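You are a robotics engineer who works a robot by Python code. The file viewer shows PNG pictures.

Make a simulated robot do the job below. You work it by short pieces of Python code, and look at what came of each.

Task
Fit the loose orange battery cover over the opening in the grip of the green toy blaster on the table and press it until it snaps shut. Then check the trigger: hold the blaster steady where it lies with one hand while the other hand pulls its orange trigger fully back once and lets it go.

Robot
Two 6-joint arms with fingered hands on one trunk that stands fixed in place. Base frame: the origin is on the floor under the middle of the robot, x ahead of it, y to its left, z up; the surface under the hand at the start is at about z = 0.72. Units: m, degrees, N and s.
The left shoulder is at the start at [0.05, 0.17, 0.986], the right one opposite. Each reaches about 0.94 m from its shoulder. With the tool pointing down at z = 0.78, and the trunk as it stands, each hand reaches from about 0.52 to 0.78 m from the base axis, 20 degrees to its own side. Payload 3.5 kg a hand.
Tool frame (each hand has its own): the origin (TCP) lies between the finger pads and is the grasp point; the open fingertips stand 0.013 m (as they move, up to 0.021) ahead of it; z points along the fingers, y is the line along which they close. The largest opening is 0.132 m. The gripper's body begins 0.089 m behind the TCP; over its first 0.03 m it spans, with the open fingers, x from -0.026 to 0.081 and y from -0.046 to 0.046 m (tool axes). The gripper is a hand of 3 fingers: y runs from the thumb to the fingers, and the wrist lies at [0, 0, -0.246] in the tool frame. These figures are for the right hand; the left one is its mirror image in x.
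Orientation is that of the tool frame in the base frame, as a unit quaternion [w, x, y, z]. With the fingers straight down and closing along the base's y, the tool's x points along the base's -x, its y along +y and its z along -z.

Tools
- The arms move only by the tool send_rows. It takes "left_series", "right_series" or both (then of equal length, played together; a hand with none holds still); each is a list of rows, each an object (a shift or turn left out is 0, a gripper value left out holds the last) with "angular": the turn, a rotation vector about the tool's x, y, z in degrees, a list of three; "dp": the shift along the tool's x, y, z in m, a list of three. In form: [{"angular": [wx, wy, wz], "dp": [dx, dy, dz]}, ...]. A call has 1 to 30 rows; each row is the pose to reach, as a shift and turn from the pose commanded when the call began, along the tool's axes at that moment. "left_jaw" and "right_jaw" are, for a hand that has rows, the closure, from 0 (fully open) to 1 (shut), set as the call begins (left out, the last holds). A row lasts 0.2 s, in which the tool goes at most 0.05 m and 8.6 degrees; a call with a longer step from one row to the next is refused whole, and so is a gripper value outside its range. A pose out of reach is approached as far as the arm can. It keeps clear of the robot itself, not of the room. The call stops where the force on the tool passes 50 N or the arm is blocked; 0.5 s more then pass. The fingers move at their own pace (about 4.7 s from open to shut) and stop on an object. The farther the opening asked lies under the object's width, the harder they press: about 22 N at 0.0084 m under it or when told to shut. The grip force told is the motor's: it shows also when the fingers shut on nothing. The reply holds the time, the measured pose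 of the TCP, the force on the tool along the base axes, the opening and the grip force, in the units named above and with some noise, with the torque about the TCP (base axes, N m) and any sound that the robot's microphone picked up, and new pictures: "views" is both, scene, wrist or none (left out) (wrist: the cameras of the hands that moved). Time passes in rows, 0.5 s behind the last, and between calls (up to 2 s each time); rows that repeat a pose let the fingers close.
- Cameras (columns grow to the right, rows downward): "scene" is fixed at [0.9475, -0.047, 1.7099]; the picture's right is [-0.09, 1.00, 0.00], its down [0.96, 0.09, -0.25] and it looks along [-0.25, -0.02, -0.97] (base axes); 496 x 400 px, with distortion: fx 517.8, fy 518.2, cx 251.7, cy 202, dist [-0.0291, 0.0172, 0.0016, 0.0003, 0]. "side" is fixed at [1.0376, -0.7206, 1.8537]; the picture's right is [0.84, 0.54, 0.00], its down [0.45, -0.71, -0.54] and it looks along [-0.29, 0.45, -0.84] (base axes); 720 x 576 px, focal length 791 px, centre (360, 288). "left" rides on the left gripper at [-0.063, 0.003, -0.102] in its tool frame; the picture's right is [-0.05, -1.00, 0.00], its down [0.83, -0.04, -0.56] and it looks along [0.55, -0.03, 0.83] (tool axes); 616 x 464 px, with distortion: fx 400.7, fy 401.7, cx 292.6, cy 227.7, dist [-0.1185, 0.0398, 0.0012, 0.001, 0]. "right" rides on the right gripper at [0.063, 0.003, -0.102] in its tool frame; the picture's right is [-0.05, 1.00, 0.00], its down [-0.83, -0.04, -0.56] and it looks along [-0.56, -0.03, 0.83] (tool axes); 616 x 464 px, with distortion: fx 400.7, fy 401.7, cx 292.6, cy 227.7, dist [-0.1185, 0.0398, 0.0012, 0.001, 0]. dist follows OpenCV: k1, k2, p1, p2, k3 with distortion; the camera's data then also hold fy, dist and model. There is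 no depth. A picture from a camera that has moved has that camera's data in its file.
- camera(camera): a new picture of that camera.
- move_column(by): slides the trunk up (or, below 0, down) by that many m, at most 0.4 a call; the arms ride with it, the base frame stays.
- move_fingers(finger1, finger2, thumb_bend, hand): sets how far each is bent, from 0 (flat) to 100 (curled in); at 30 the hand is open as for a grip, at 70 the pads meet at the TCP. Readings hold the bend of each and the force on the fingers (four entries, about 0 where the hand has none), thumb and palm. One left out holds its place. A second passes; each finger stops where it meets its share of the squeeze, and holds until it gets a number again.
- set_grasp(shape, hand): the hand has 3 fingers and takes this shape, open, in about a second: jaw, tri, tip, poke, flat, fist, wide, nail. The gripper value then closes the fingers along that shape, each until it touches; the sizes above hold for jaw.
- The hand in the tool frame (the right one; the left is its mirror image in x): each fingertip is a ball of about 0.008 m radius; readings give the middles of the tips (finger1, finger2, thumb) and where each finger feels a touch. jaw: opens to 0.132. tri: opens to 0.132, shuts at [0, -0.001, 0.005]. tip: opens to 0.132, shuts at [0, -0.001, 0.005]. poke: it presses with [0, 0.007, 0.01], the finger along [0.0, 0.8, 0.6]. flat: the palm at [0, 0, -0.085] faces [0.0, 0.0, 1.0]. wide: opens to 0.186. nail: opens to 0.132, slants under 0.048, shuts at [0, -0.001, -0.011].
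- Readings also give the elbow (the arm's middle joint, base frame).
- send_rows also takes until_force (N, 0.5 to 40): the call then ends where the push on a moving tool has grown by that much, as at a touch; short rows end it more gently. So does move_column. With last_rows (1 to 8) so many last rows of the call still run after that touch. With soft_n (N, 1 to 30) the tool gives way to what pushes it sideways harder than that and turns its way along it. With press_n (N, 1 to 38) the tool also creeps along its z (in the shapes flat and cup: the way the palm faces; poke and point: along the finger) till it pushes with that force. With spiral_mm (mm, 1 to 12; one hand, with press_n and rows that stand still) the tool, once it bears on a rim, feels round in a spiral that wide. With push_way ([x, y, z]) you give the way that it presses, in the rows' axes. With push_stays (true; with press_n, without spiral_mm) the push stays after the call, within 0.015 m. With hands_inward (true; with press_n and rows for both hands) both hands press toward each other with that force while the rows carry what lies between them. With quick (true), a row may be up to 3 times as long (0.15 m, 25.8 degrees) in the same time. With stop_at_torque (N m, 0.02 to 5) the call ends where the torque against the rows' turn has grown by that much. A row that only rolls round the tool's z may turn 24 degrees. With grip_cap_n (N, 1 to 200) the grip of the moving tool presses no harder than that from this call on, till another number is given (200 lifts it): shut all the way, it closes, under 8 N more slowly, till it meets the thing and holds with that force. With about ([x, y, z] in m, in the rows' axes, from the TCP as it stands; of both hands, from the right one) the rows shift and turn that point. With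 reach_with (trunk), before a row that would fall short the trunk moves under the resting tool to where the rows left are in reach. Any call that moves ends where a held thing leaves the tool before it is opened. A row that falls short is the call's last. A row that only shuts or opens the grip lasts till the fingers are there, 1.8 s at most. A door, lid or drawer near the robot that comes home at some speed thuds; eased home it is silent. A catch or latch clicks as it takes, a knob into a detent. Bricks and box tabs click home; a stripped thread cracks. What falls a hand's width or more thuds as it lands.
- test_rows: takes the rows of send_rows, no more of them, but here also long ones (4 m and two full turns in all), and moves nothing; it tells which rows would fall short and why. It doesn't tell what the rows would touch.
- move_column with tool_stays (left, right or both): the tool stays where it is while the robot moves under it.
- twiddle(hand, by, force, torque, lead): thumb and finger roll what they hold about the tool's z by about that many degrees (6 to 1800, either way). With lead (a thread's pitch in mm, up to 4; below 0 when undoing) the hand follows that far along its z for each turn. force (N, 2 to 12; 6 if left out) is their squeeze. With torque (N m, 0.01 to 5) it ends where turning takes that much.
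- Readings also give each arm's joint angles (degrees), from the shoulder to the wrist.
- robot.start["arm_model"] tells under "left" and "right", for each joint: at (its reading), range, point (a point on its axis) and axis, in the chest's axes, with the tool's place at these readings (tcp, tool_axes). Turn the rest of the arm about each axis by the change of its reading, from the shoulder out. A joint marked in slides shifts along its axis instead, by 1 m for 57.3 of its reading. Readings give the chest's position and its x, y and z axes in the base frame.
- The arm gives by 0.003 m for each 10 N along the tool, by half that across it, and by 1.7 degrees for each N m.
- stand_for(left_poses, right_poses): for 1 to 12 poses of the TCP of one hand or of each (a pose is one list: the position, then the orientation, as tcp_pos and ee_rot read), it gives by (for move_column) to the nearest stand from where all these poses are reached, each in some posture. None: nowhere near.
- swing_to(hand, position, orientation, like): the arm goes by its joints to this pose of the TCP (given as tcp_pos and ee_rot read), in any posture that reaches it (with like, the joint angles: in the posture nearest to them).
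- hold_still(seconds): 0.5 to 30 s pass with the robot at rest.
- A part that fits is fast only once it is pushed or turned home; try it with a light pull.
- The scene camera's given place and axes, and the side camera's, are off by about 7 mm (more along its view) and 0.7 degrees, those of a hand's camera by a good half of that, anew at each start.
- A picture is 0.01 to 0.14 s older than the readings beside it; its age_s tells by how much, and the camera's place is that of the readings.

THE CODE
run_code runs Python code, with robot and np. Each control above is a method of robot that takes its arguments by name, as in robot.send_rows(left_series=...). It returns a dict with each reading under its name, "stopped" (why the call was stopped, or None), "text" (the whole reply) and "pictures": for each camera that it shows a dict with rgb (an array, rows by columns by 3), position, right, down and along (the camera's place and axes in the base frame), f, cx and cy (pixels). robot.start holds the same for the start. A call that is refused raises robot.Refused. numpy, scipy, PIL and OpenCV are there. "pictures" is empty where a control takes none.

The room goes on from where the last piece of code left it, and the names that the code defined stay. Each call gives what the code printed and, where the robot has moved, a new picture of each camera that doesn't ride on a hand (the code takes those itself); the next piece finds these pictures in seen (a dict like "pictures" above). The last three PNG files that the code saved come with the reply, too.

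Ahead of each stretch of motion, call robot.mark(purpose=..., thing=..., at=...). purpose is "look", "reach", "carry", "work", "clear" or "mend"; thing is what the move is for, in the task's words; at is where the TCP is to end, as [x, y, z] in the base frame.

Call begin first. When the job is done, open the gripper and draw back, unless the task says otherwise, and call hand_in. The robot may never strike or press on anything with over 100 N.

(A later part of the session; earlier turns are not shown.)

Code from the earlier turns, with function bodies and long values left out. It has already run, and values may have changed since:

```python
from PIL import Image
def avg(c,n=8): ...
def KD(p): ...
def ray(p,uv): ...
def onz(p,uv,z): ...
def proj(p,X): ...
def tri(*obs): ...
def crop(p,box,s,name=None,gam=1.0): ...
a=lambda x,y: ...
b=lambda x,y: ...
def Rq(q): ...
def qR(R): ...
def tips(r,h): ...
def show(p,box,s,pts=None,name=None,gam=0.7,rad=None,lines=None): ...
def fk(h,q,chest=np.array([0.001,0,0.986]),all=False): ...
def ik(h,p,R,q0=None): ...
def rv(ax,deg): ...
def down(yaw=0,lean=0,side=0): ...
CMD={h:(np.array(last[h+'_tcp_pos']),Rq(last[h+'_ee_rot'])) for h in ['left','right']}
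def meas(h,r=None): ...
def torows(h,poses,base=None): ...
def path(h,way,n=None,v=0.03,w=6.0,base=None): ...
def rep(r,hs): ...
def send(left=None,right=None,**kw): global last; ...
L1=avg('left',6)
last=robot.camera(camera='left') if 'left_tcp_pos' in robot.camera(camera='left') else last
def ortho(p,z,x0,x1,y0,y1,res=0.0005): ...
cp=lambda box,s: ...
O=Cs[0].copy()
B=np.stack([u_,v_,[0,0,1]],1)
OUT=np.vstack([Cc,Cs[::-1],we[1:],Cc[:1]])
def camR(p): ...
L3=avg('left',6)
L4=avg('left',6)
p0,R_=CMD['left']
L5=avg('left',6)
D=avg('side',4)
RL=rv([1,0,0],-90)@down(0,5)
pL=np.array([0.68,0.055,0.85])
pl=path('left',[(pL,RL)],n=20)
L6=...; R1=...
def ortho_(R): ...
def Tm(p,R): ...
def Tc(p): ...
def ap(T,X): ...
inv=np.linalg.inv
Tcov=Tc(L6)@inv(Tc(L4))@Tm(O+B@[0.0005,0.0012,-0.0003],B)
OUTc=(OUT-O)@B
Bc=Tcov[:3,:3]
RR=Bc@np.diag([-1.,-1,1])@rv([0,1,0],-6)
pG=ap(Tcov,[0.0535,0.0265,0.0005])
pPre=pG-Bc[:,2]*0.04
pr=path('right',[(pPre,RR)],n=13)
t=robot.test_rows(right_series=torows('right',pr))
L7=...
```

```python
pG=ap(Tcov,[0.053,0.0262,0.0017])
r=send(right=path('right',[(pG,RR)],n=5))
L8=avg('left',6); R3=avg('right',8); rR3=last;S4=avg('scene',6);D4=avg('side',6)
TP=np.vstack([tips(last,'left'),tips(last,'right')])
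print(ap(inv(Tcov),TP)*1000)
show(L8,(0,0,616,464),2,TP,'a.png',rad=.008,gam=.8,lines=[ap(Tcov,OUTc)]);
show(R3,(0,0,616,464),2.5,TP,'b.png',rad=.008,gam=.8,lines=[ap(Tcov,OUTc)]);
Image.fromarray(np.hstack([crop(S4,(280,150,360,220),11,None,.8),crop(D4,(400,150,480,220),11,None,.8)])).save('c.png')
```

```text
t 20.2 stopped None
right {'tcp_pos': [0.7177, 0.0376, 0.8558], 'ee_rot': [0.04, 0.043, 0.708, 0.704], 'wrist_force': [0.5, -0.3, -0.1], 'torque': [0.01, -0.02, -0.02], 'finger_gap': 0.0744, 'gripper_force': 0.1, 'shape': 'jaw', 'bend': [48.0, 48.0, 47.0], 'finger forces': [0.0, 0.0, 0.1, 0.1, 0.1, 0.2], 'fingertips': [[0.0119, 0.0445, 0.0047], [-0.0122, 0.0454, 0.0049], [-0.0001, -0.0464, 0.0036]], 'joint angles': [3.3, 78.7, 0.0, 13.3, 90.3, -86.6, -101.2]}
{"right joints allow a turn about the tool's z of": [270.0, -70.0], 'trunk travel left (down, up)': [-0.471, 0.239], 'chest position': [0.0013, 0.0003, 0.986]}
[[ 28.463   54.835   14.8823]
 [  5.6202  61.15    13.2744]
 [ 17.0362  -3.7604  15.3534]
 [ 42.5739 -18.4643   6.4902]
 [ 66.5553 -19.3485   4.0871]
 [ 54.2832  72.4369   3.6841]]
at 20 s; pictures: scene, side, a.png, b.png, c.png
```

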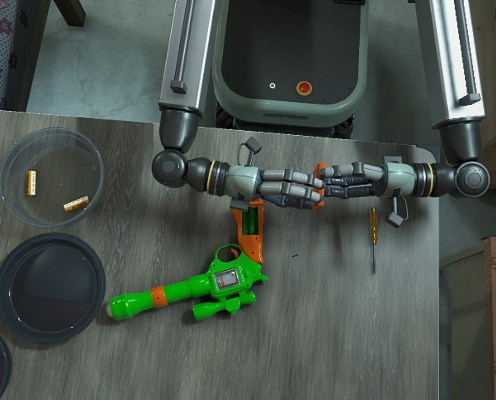

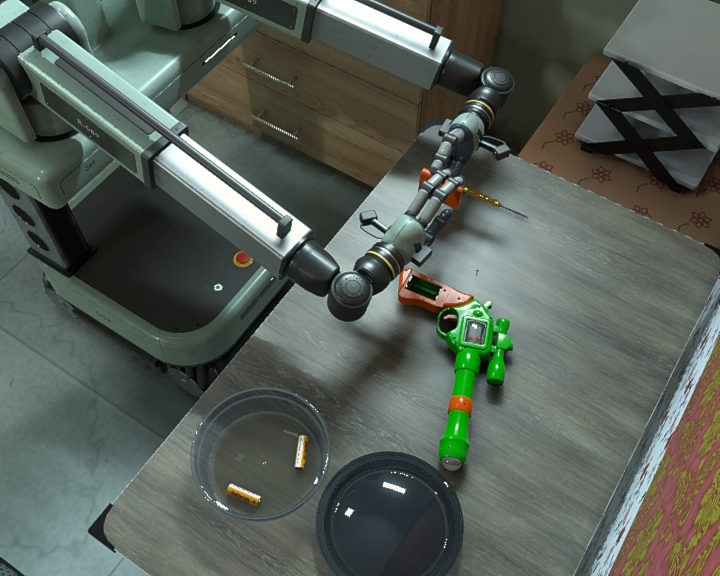

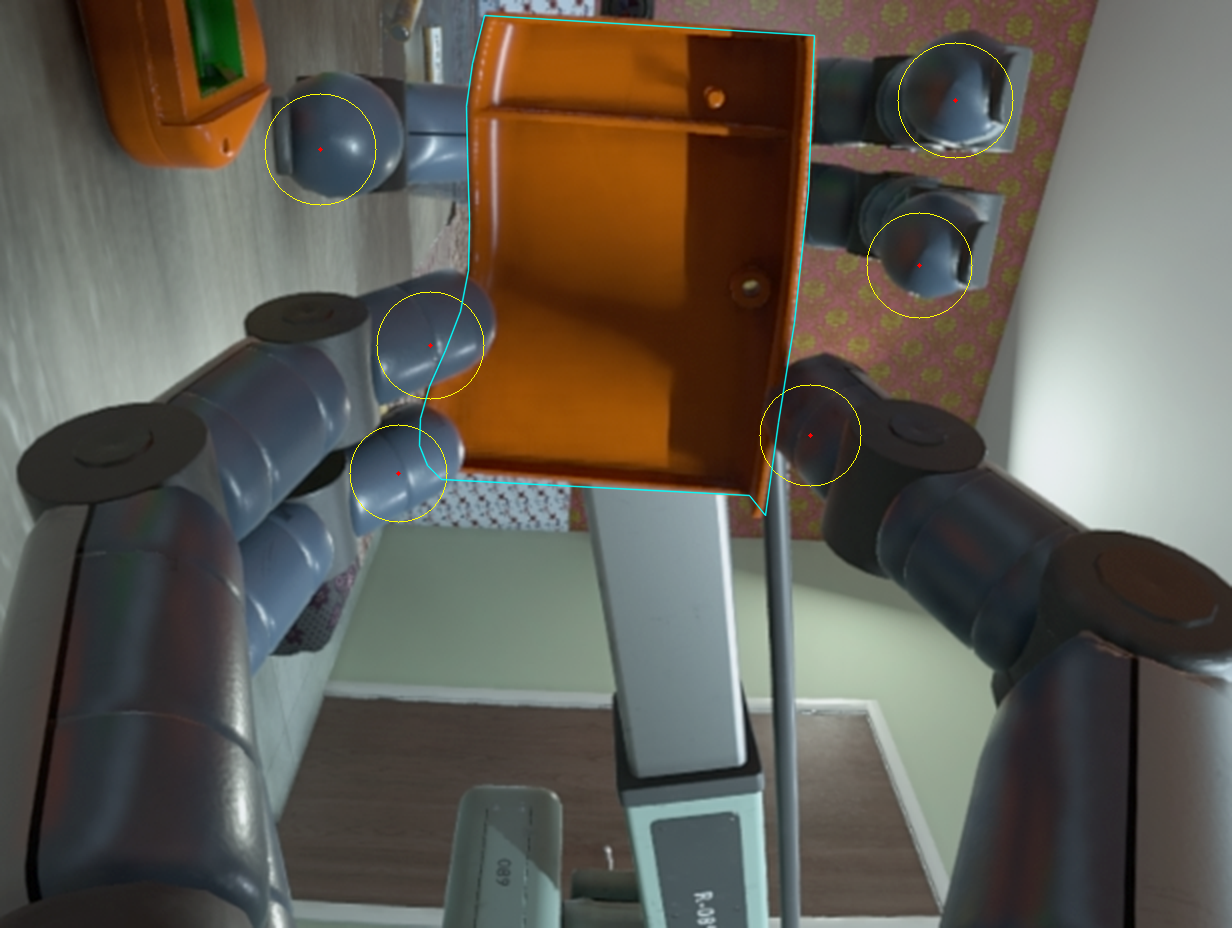

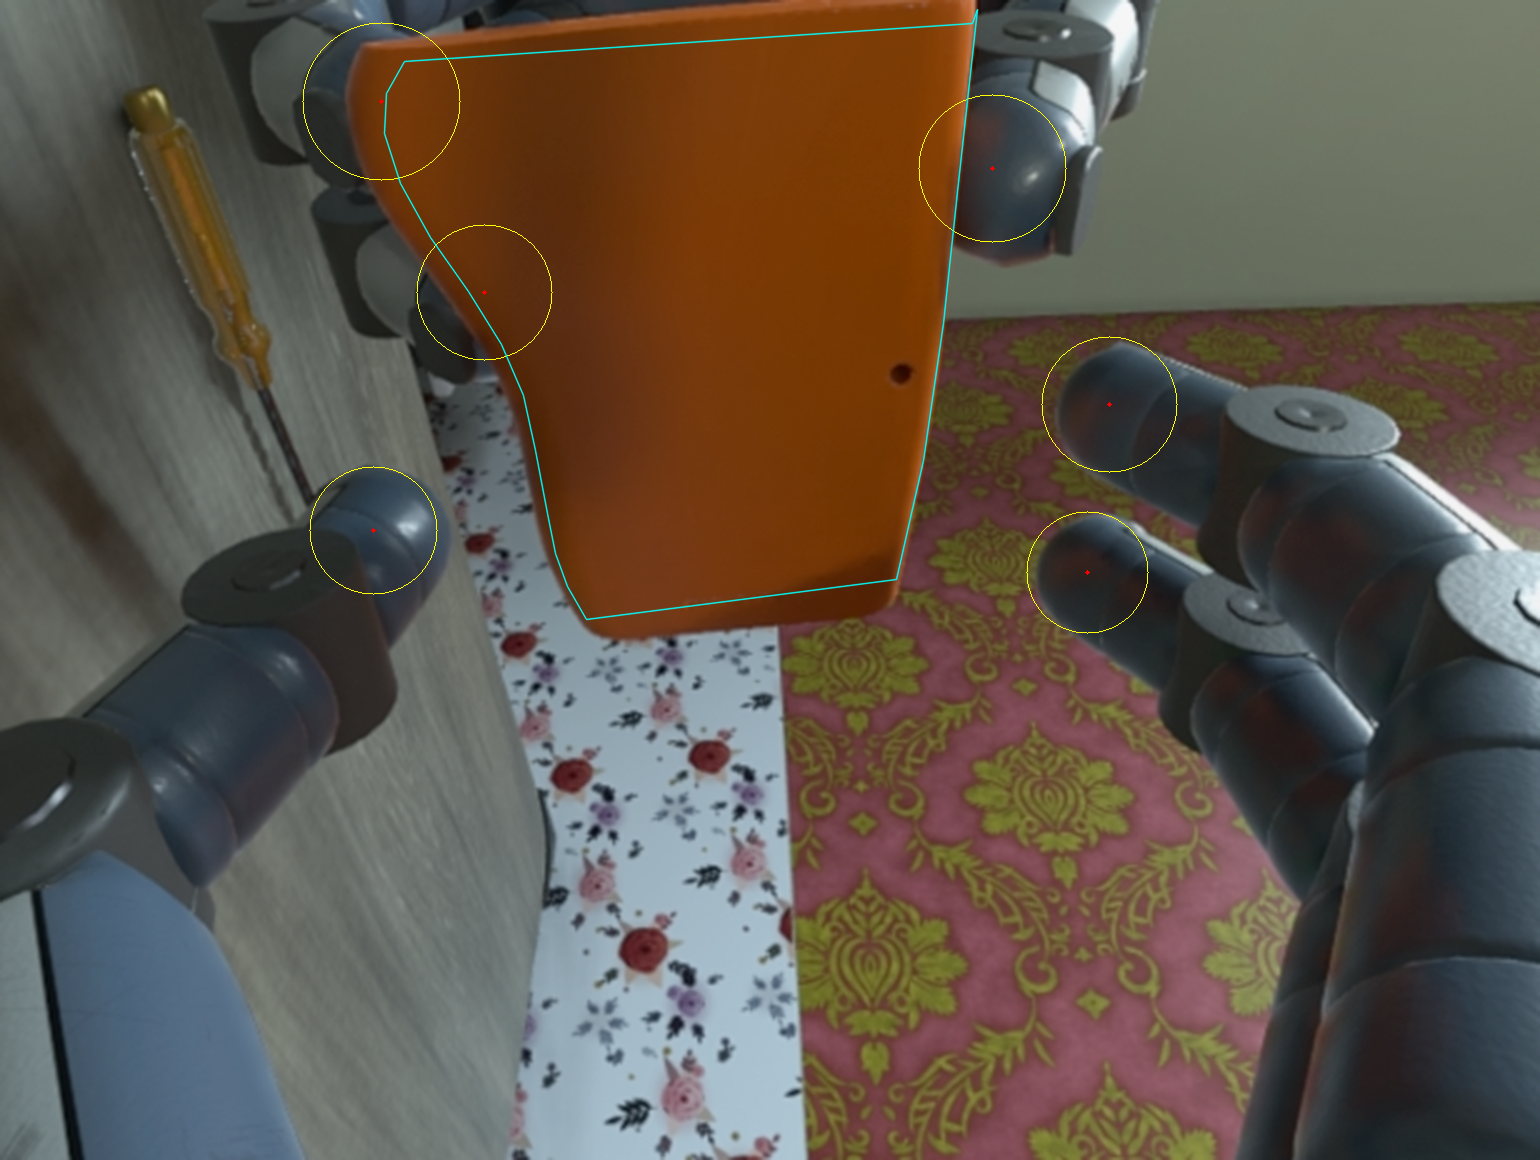

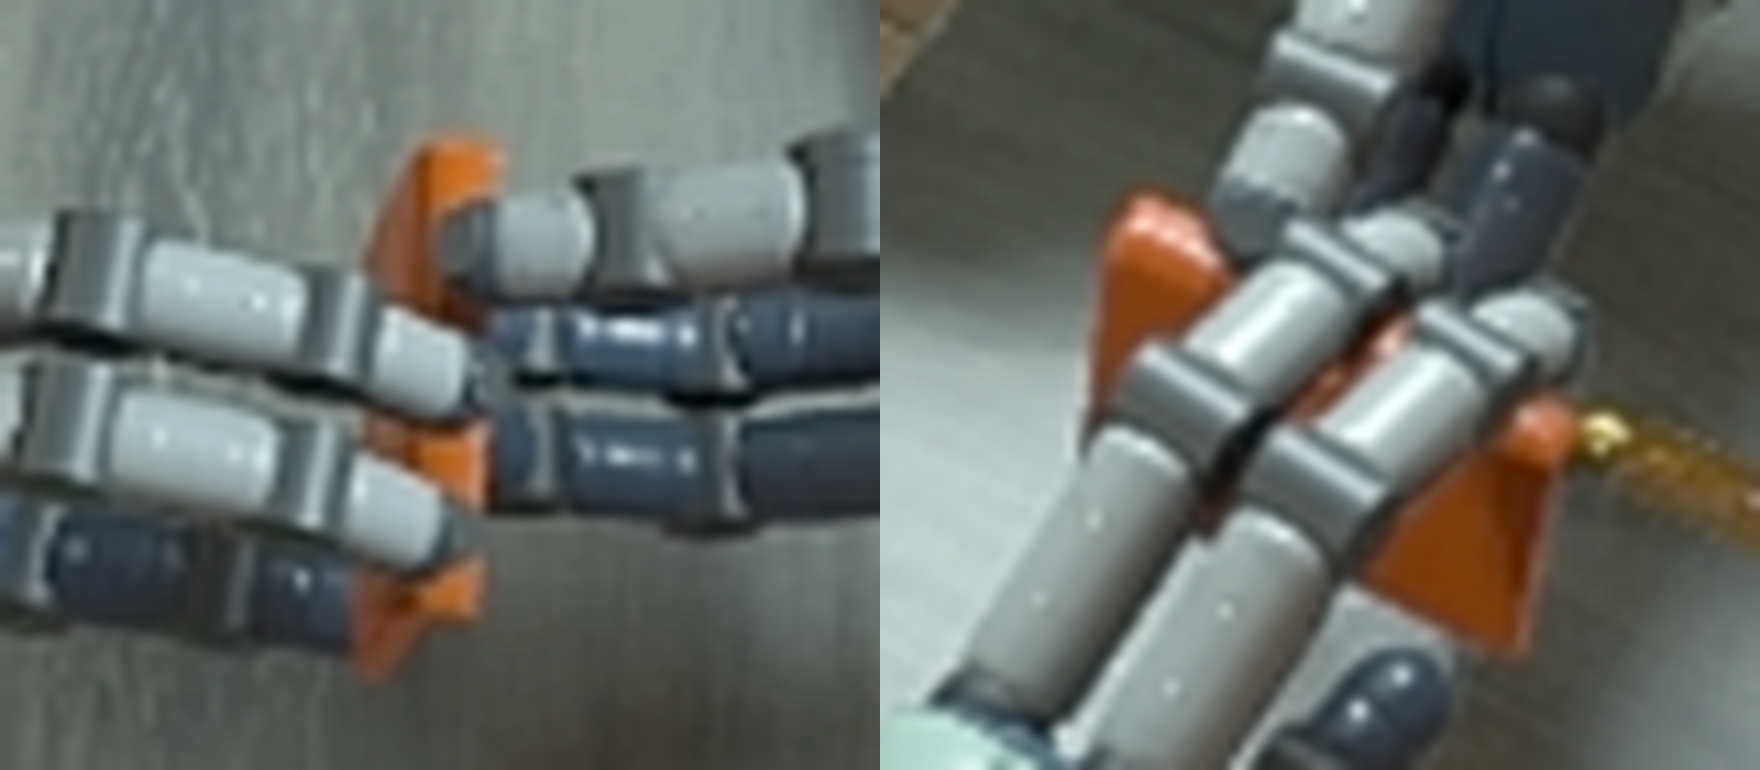

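```python
pG2=pG+Bc@np.array([-0.0005,0.0022,0.0013])
r=send(right=[(pG2,RR)]*8,right_jaw=1.0,grip_cap_n=8)
rep(last,['left'])
L9=avg('left',4); R4=avg('right',6); rR4=last
TP=np.vstack([tips(last,'left'),tips(last,'right')])
print(ap(inv(Tcov),TP)*1000)
show(L9,(0,0,616,464),2,TP,'a.png',rad=.008,gam=.8,lines=[ap(Tcov,OUTc)]);
show(R4,(0,0,616,464),2,TP,'b.png',rad=.008,gam=.8,lines=[ap(Tcov,OUTc)]);
```

```text
t 22.3 stopped None
right {'tcp_pos': [0.7177, 0.0396, 0.8529], 'ee_rot': [0.04, 0.043, 0.708, 0.704], 'wrist_force': [0.2, -0.6, -0.2], 'mean force': [-0.22, -0.03, 0.01], 'torque': [-0.01, 0.03, -0.01], 'finger_gap': 0.0421, 'gripper_force': 7.7, 'shape': 'jaw', 'bend': [56.0, 58.0, 57.0], 'finger forces': [4.1, 3.2, 0.0, 0.0, 7.9, 0.0], 'fingertips': [[0.0118, 0.03, 0.0053], [-0.0121, 0.0266, 0.0041], [-0.0001, -0.0295, 0.0038]], 'touch': [[0.0113, 0.0258, 0.0074], [-0.0107, 0.0216, 0.0076], [-0.0008, -0.0239, 0.0051]], 'joint angles': [3.2, 78.5, 0.0, 13.3, 90.4, -86.4, -101.4]}
{"right joints allow a turn about the tool's z of": [270.0, -70.0], 'trunk travel left (down, up)': [-0.471, 0.239], 'chest position': [0.0013, 0.0003, 0.986]}
t 22.3 stopped None
left {'tcp_pos': [0.6805, 0.0573, 0.8519], 'ee_rot': [0.027, -0.029, 0.707, -0.706], 'wrist_force': [-0.7, 1.1, 0.7], 'mean force': [0.0, 0.2, 0.07], 'torque': [-0.01, -0.03, 0.01], 'finger_gap': 0.0445, 'gripper_force': 7.8, 'shape': 'jaw', 'bend': [60.0, 56.0, 55.0], 'finger forces': [9.0, 3.0, 0.0, 0.0, 6.8, 0.1], 'fingertips': [[-0.0115, 0.0246, 0.0058], [0.0114, 0.0309, 0.0054], [-0.0002, -0.034, 0.0042]], 'touch': [[-0.0079, 0.0234, 0.0146], [0.0102, 0.0297, 0.0132], [0.0001, -0.0287, 0.0046]], 'joint angles': [12.2, 77.9, 0.0, 12.5, 88.3, -97.3, 77.9]}
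{"right joints allow a turn about the tool's z of": [270.0, -70.0], 'trunk travel left (down, up)': [-0.471, 0.239], 'chest position': [0.0013, 0.0003, 0.986]}
[[28.4614 54.6349 14.9821]
 [ 5.6186 60.95   13.3742]
 [17.0346 -3.9605 15.4533]
 [42.7137 -1.0633  9.0121]
 [66.34    2.3458  5.2193]
 [54.3153 58.4363  5.9625]]
at 22 s; pictures: scene, side, a.png, b.png
```

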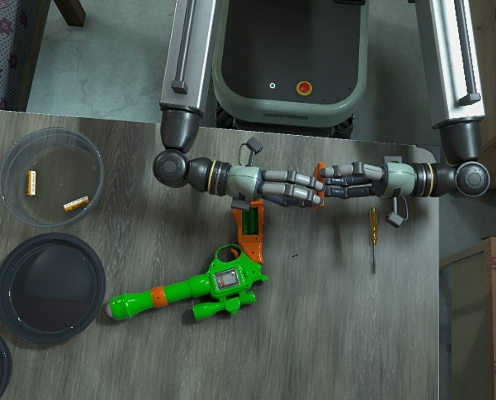

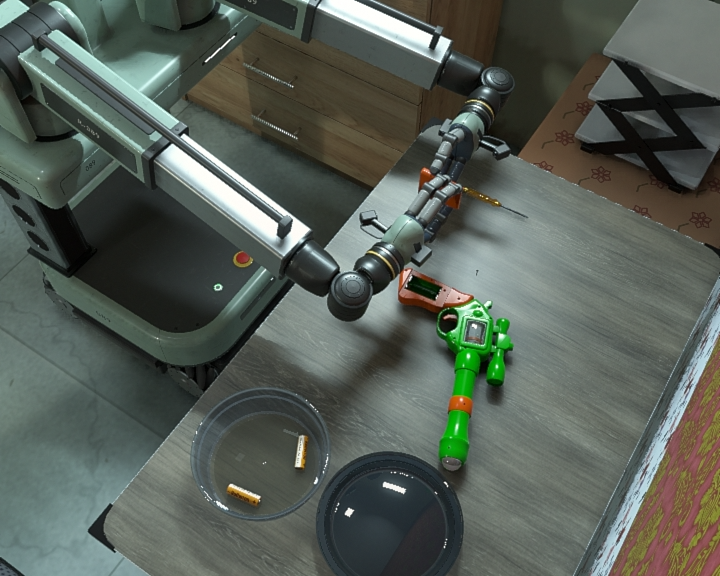

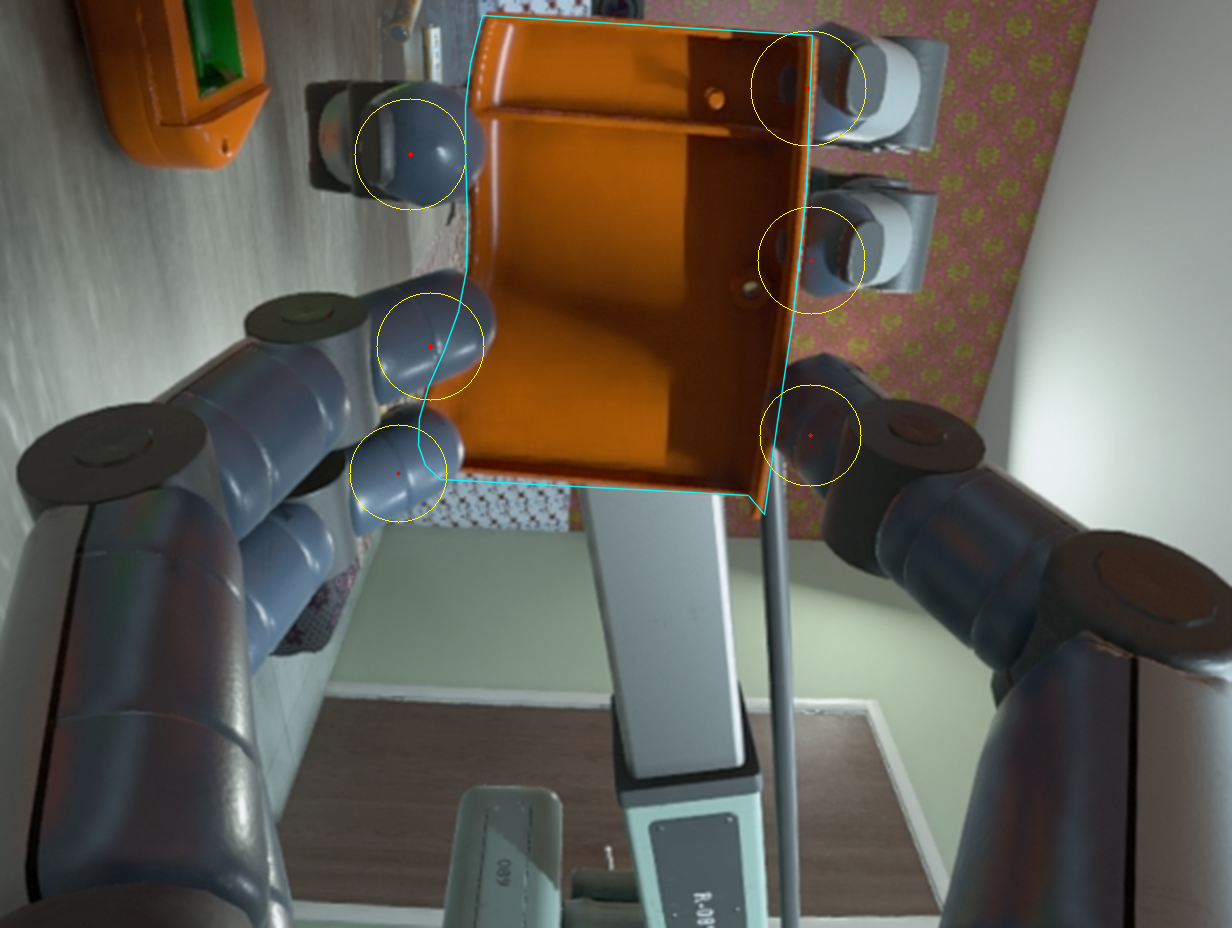

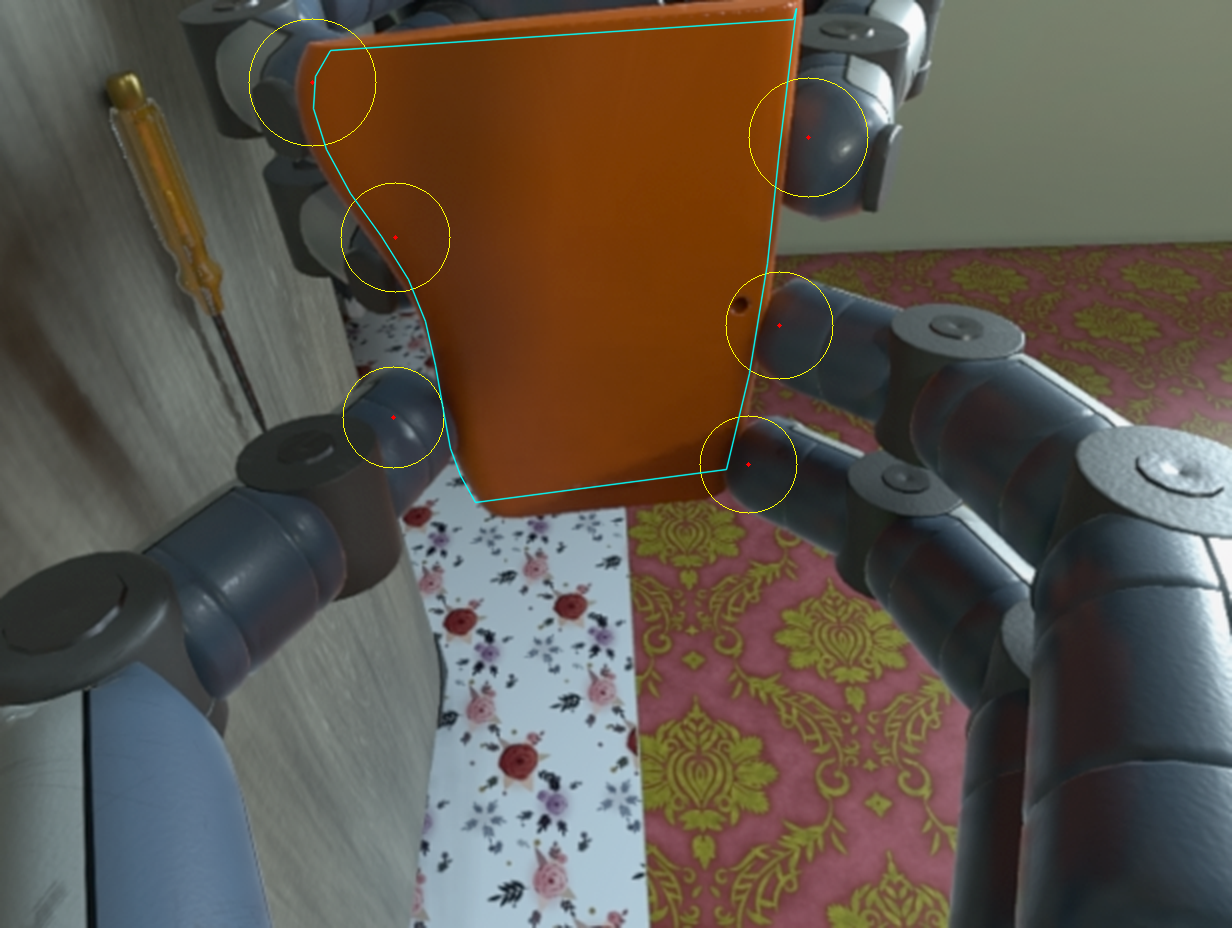

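```python
p0,R_=CMD['left']
robot.mark(purpose='clear',thing='orange battery cover',at=list(map(float,p0+[0,0.04,0])))
r=send(left=[(p0+np.array([0,d,0]),R_) for d in(0,0,0.0005,.003,.010,.022,.034,.04)],left_jaw=0.45)
rep(last,['right'])
L10=avg('left',6); R5=avg('right',8); rR5=last
show(L10,(0,0,616,464),2,None,'a.png',gam=.8,lines=[ap(Tcov,OUTc)]);
show(R5,(0,0,616,464),2,None,'b.png',gam=.8,lines=[ap(Tcov,OUTc)]);
S5=avg('scene',6);D5=avg('side',6)
Image.fromarray(np.hstack([crop(S5,(280,150,360,220),11,None,.8),crop(D5,(400,150,480,220),11,None,.8)])).save('c.png')
```

```text
t 25.2 stopped None
left {'tcp_pos': [0.6802, 0.0972, 0.8503], 'ee_rot': [0.027, -0.029, 0.707, -0.706], 'wrist_force': [-0.4, 0.3, -0.5], 'torque': [0.04, -0.04, 0.0], 'finger_gap': 0.0718, 'gripper_force': 0.2, 'shape': 'jaw', 'bend': [48.0, 48.0, 48.0], 'finger forces': [0.0, 0.0, 0.1, 0.1, 0.1, 0.0], 'fingertips': [[-0.0128, 0.0442, 0.0051], [0.0123, 0.0444, 0.0048], [-0.0006, -0.0458, 0.0046]], 'joint angles': [15.8, 78.0, 0.0, 13.1, 87.5, -100.9, 77.9]}
{"left joints allow a turn about the tool's z of": [250.0, -90.0], 'trunk travel left (down, up)': [-0.471, 0.239], 'chest position': [0.0013, 0.0003, 0.986]}
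t 25.2 stopped None
right {'tcp_pos': [0.7177, 0.0397, 0.8531], 'ee_rot': [0.04, 0.043, 0.708, 0.704], 'wrist_force': [-0.1, 0.4, -0.2], 'torque': [0.01, 0.0, 0.01], 'finger_gap': 0.0425, 'gripper_force': 7.9, 'shape': 'jaw', 'bend': [57.0, 59.0, 57.0], 'finger forces': [4.1, 3.1, 0.1, 0.1, 7.8, 0.0], 'fingertips': [[0.0118, 0.03, 0.0053], [-0.0121, 0.0266, 0.0041], [0.0001, -0.0309, 0.0038]], 'touch': [[0.0122, 0.0256, 0.0067], [-0.0102, 0.0224, 0.0077], [0.0003, -0.0244, 0.0048]], 'joint angles': [3.2, 78.5, 0.0, 13.3, 90.4, -86.4, -101.4]}
{"left joints allow a turn about the tool's z of": [250.0, -90.0], 'trunk travel left (down, up)': [-0.471, 0.239], 'chest position': [0.0013, 0.0003, 0.986]}
at 25 s; pictures: scene, side, a.png, b.png, c.png
```

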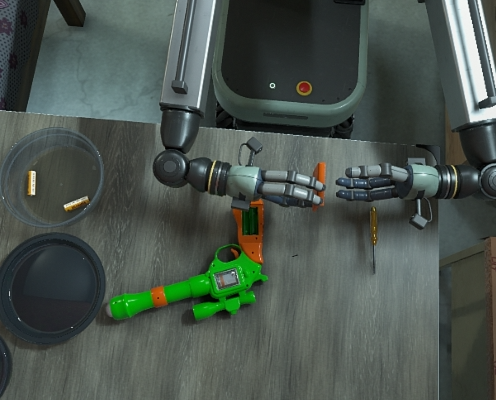

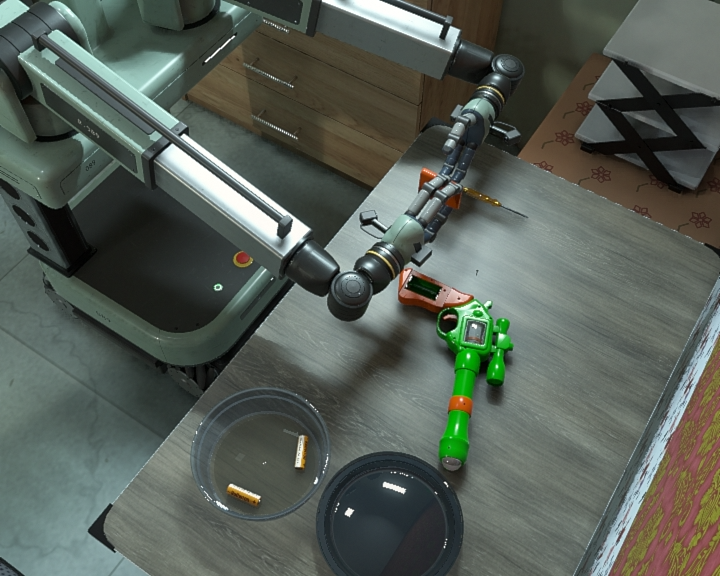

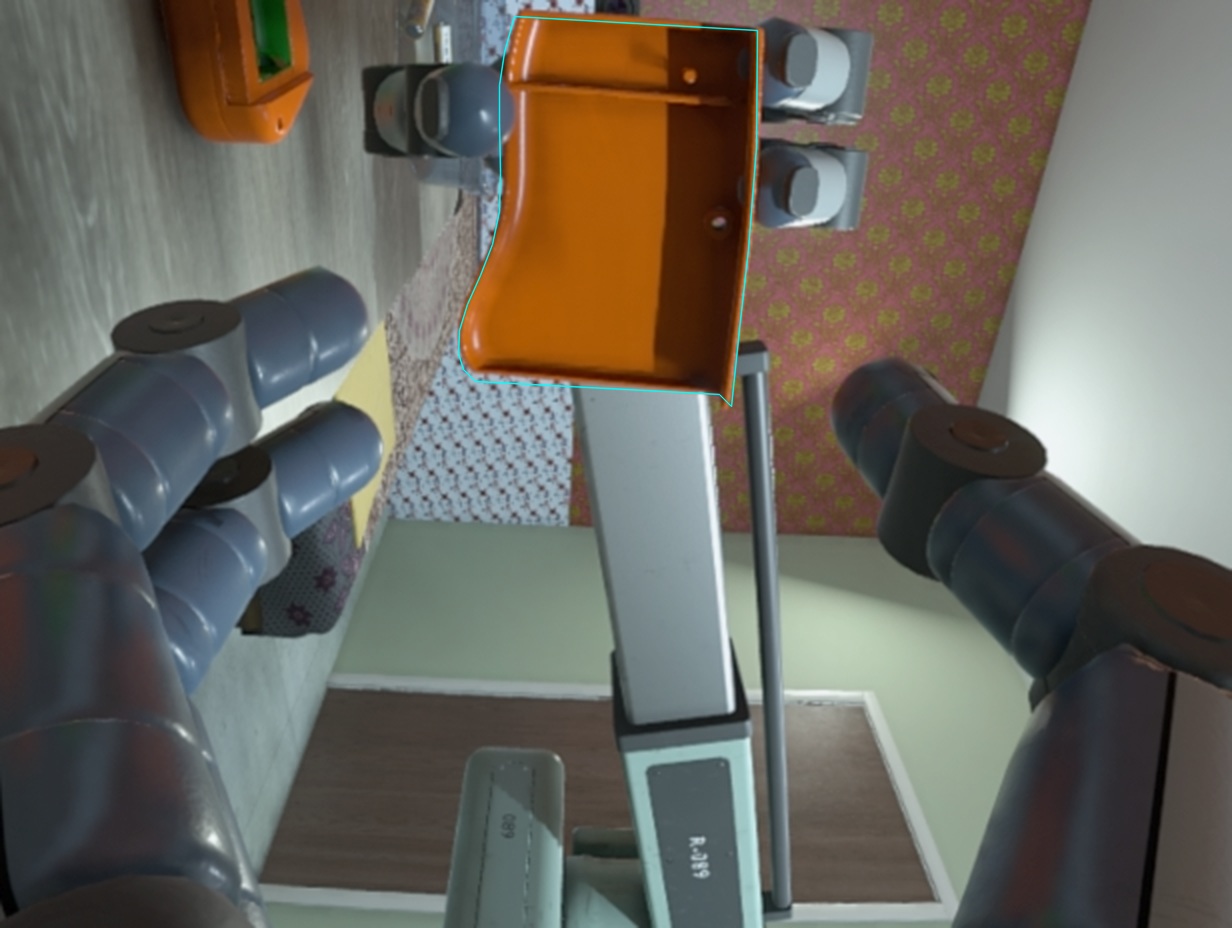

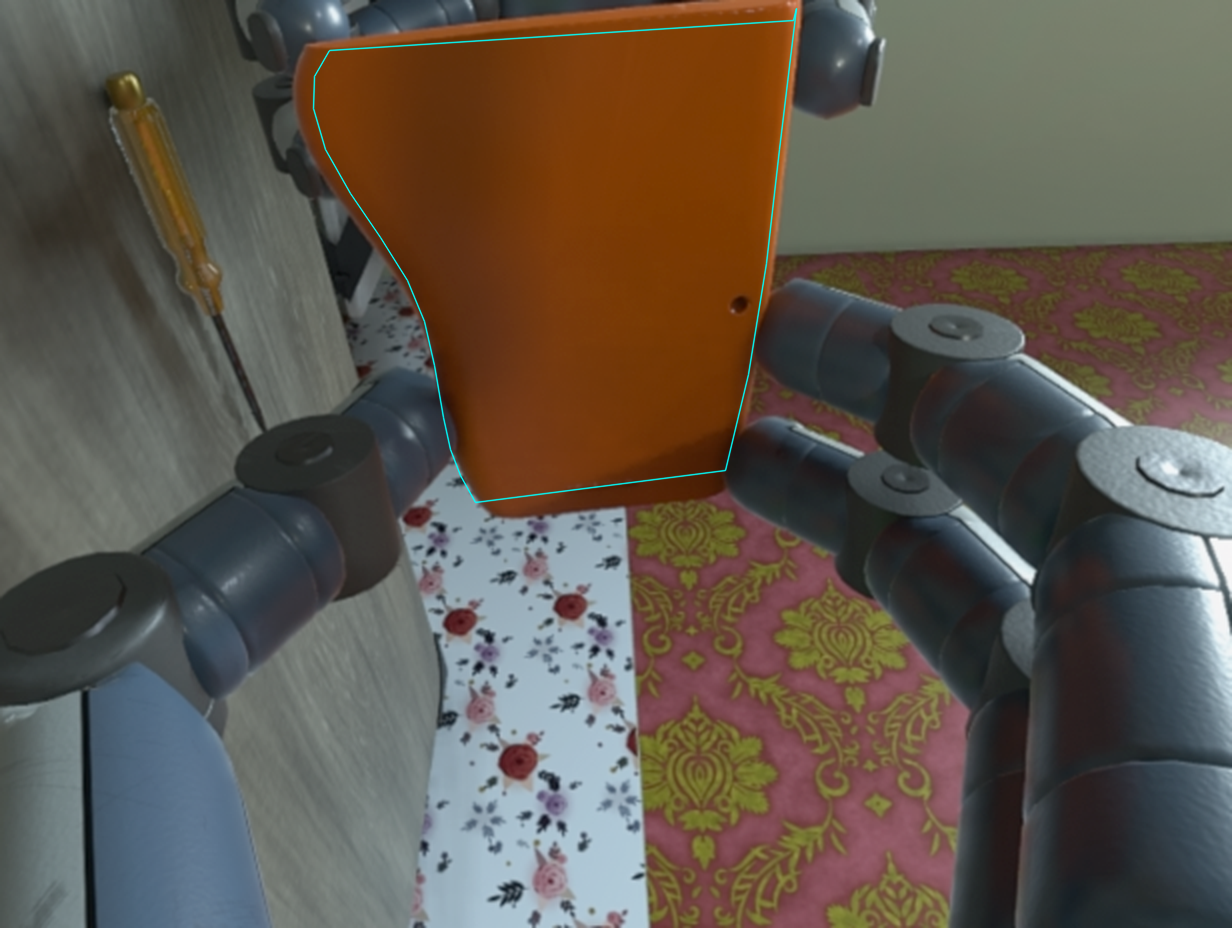

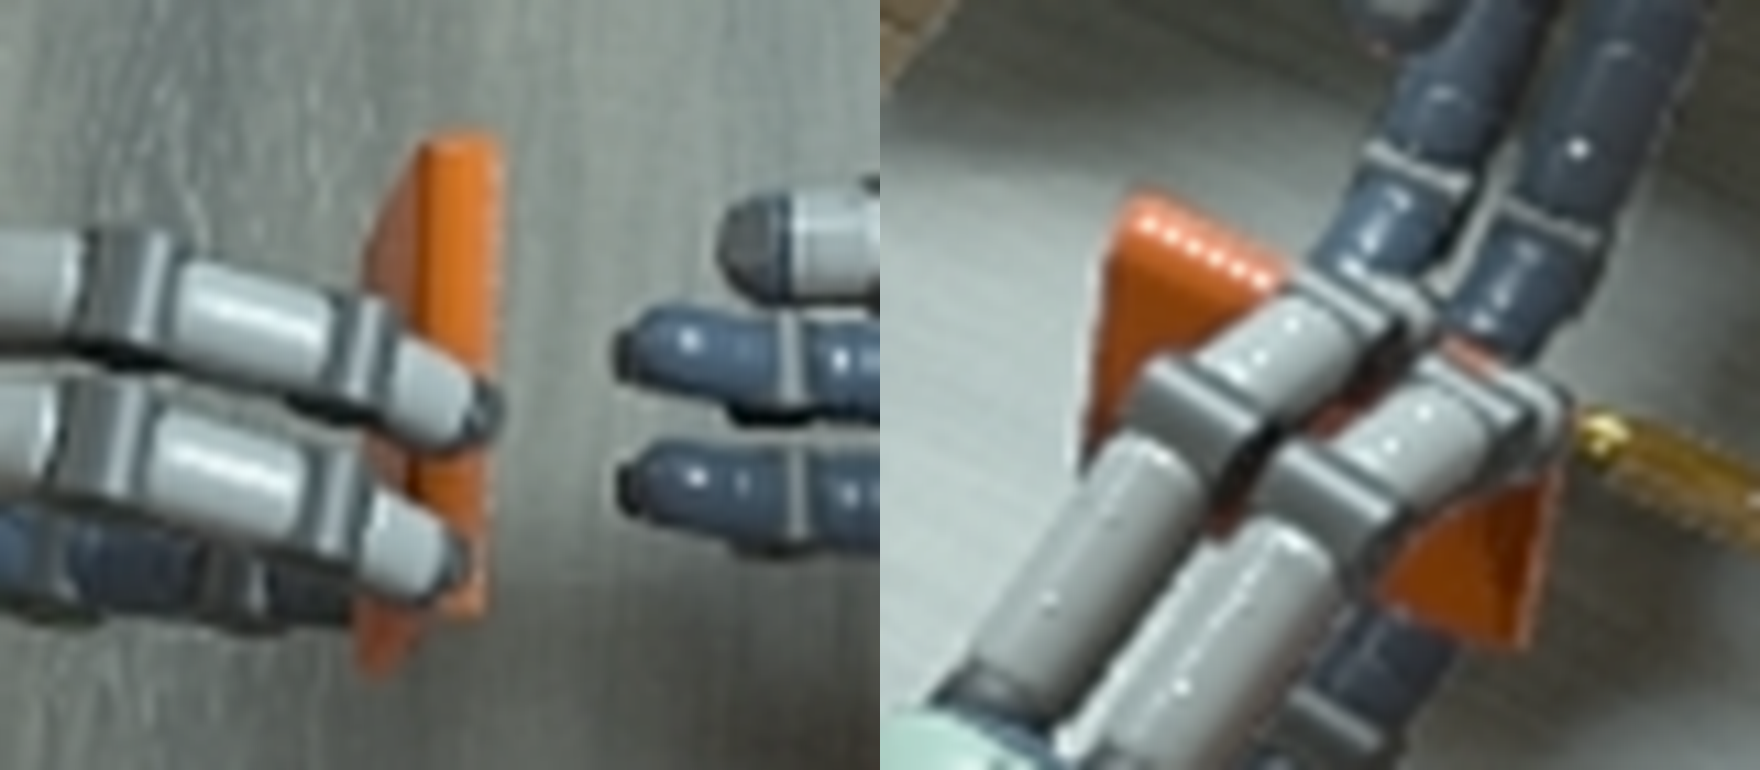

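```python
crop(R1,(195,35,355,275),6,'a.png',.8)
Image.fromarray(np.hstack([crop(L7,(30,0,150,100),8,None,.7),crop(L10,(70,0,170,100),8,None,.7)])).save('b.png')
crop(L1,(530,0,616,180),7,'c.png',.7);
```

```text
at 25 s; pictures: a.png, b.png, c.png
```

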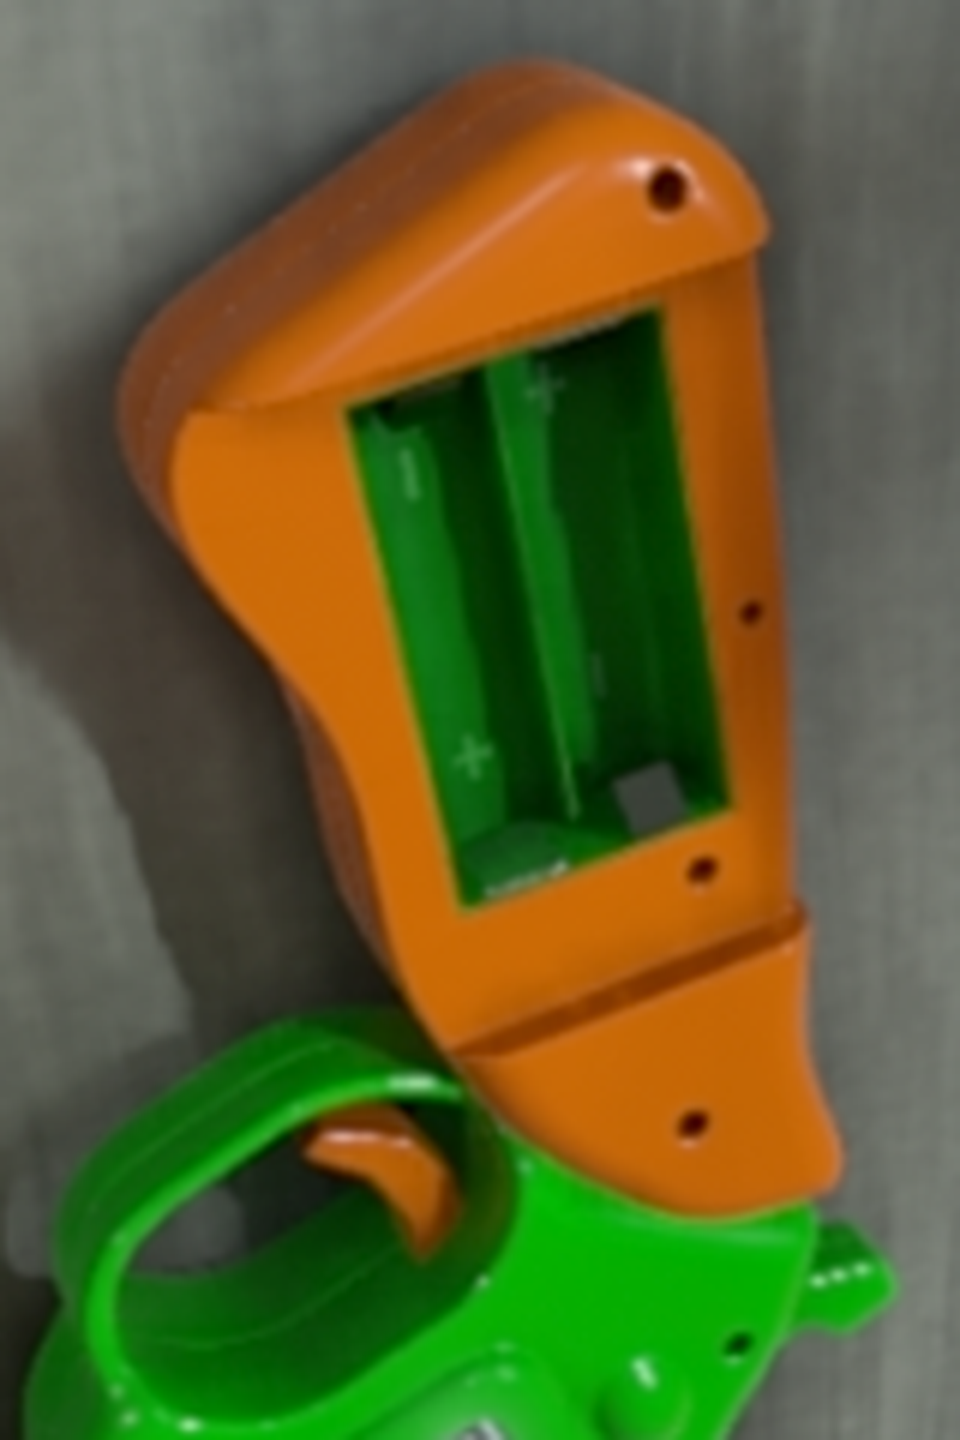

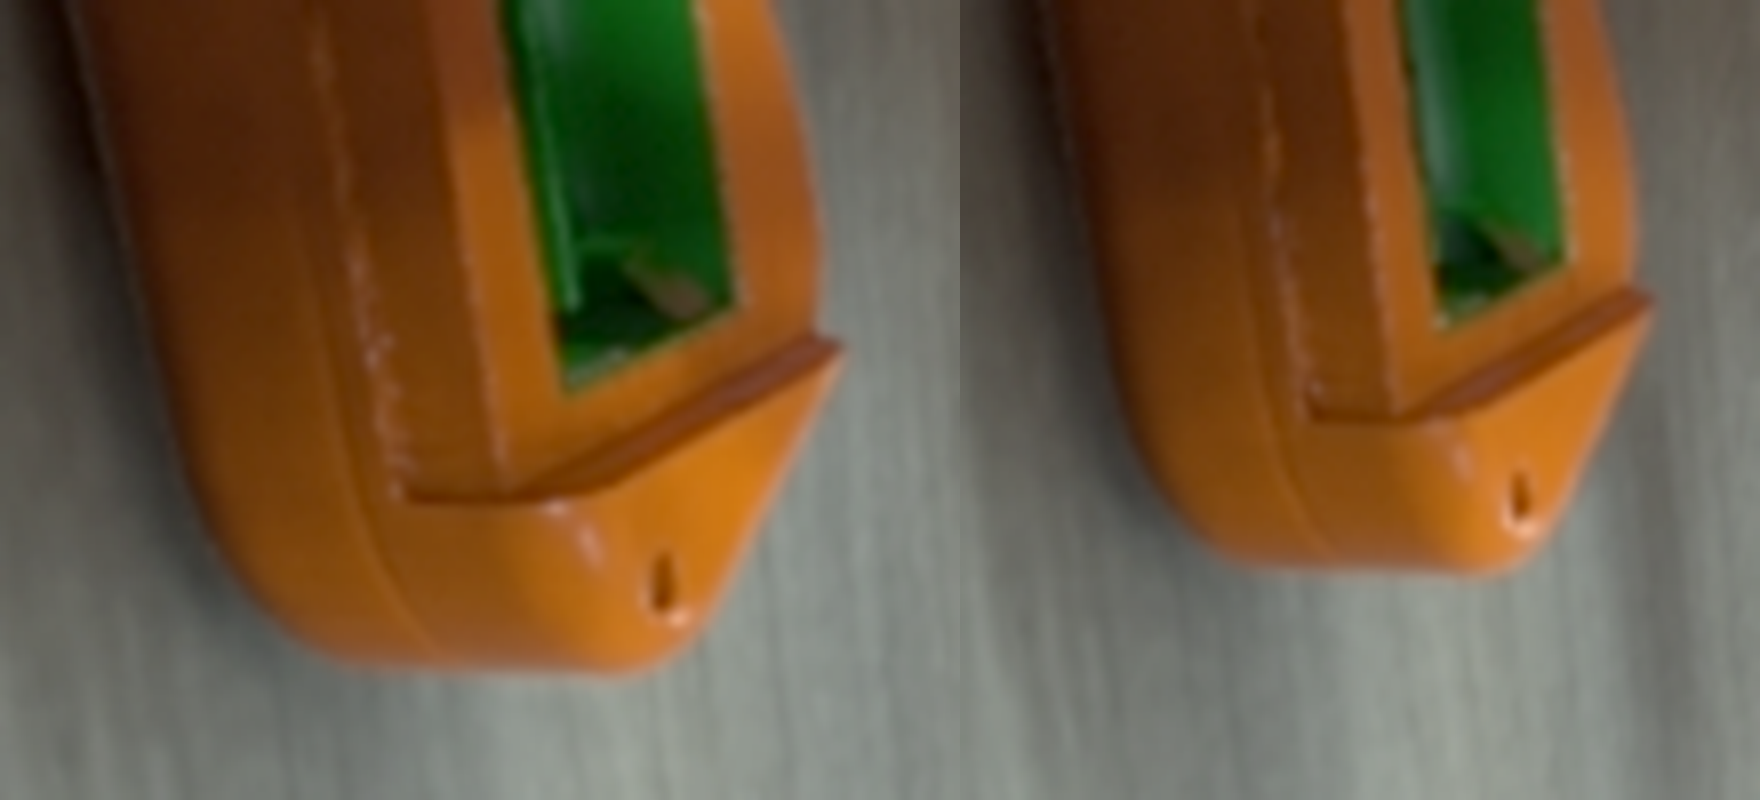

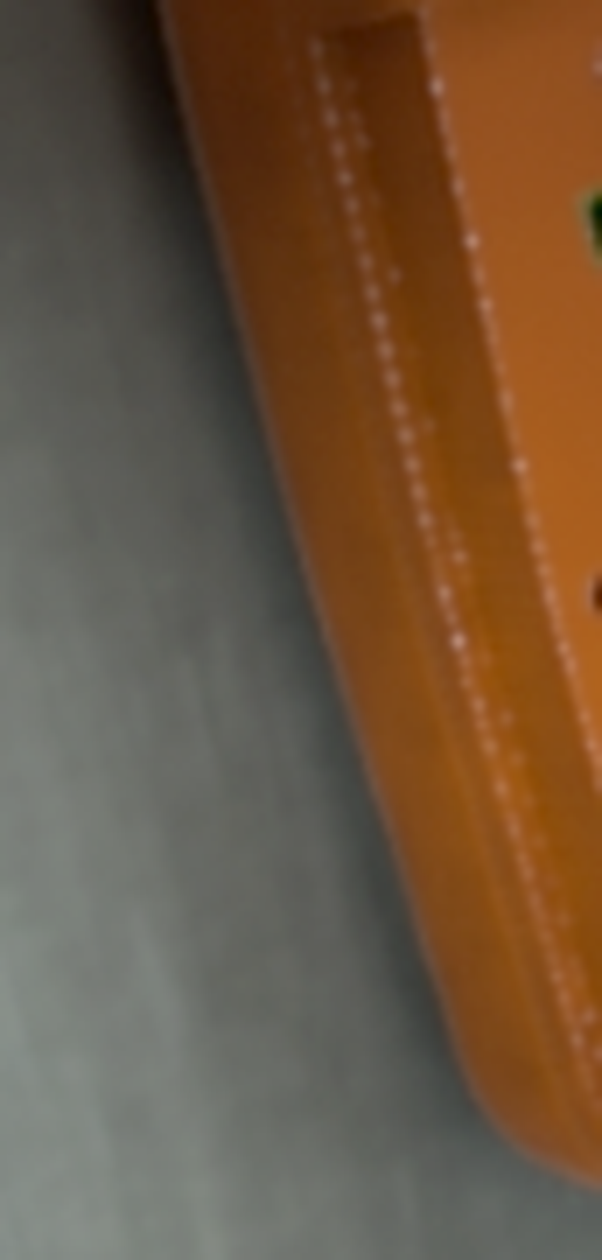

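```python
crop(R5,(135,0,415,270),5,'a.png',.6)
crop(L10,(215,0,395,215),6,'b.png',.55)
crop(L3,(200,0,420,270),5,'c.png',.7);
```

```text
at 25 s; pictures: a.png, b.png, c.png
```

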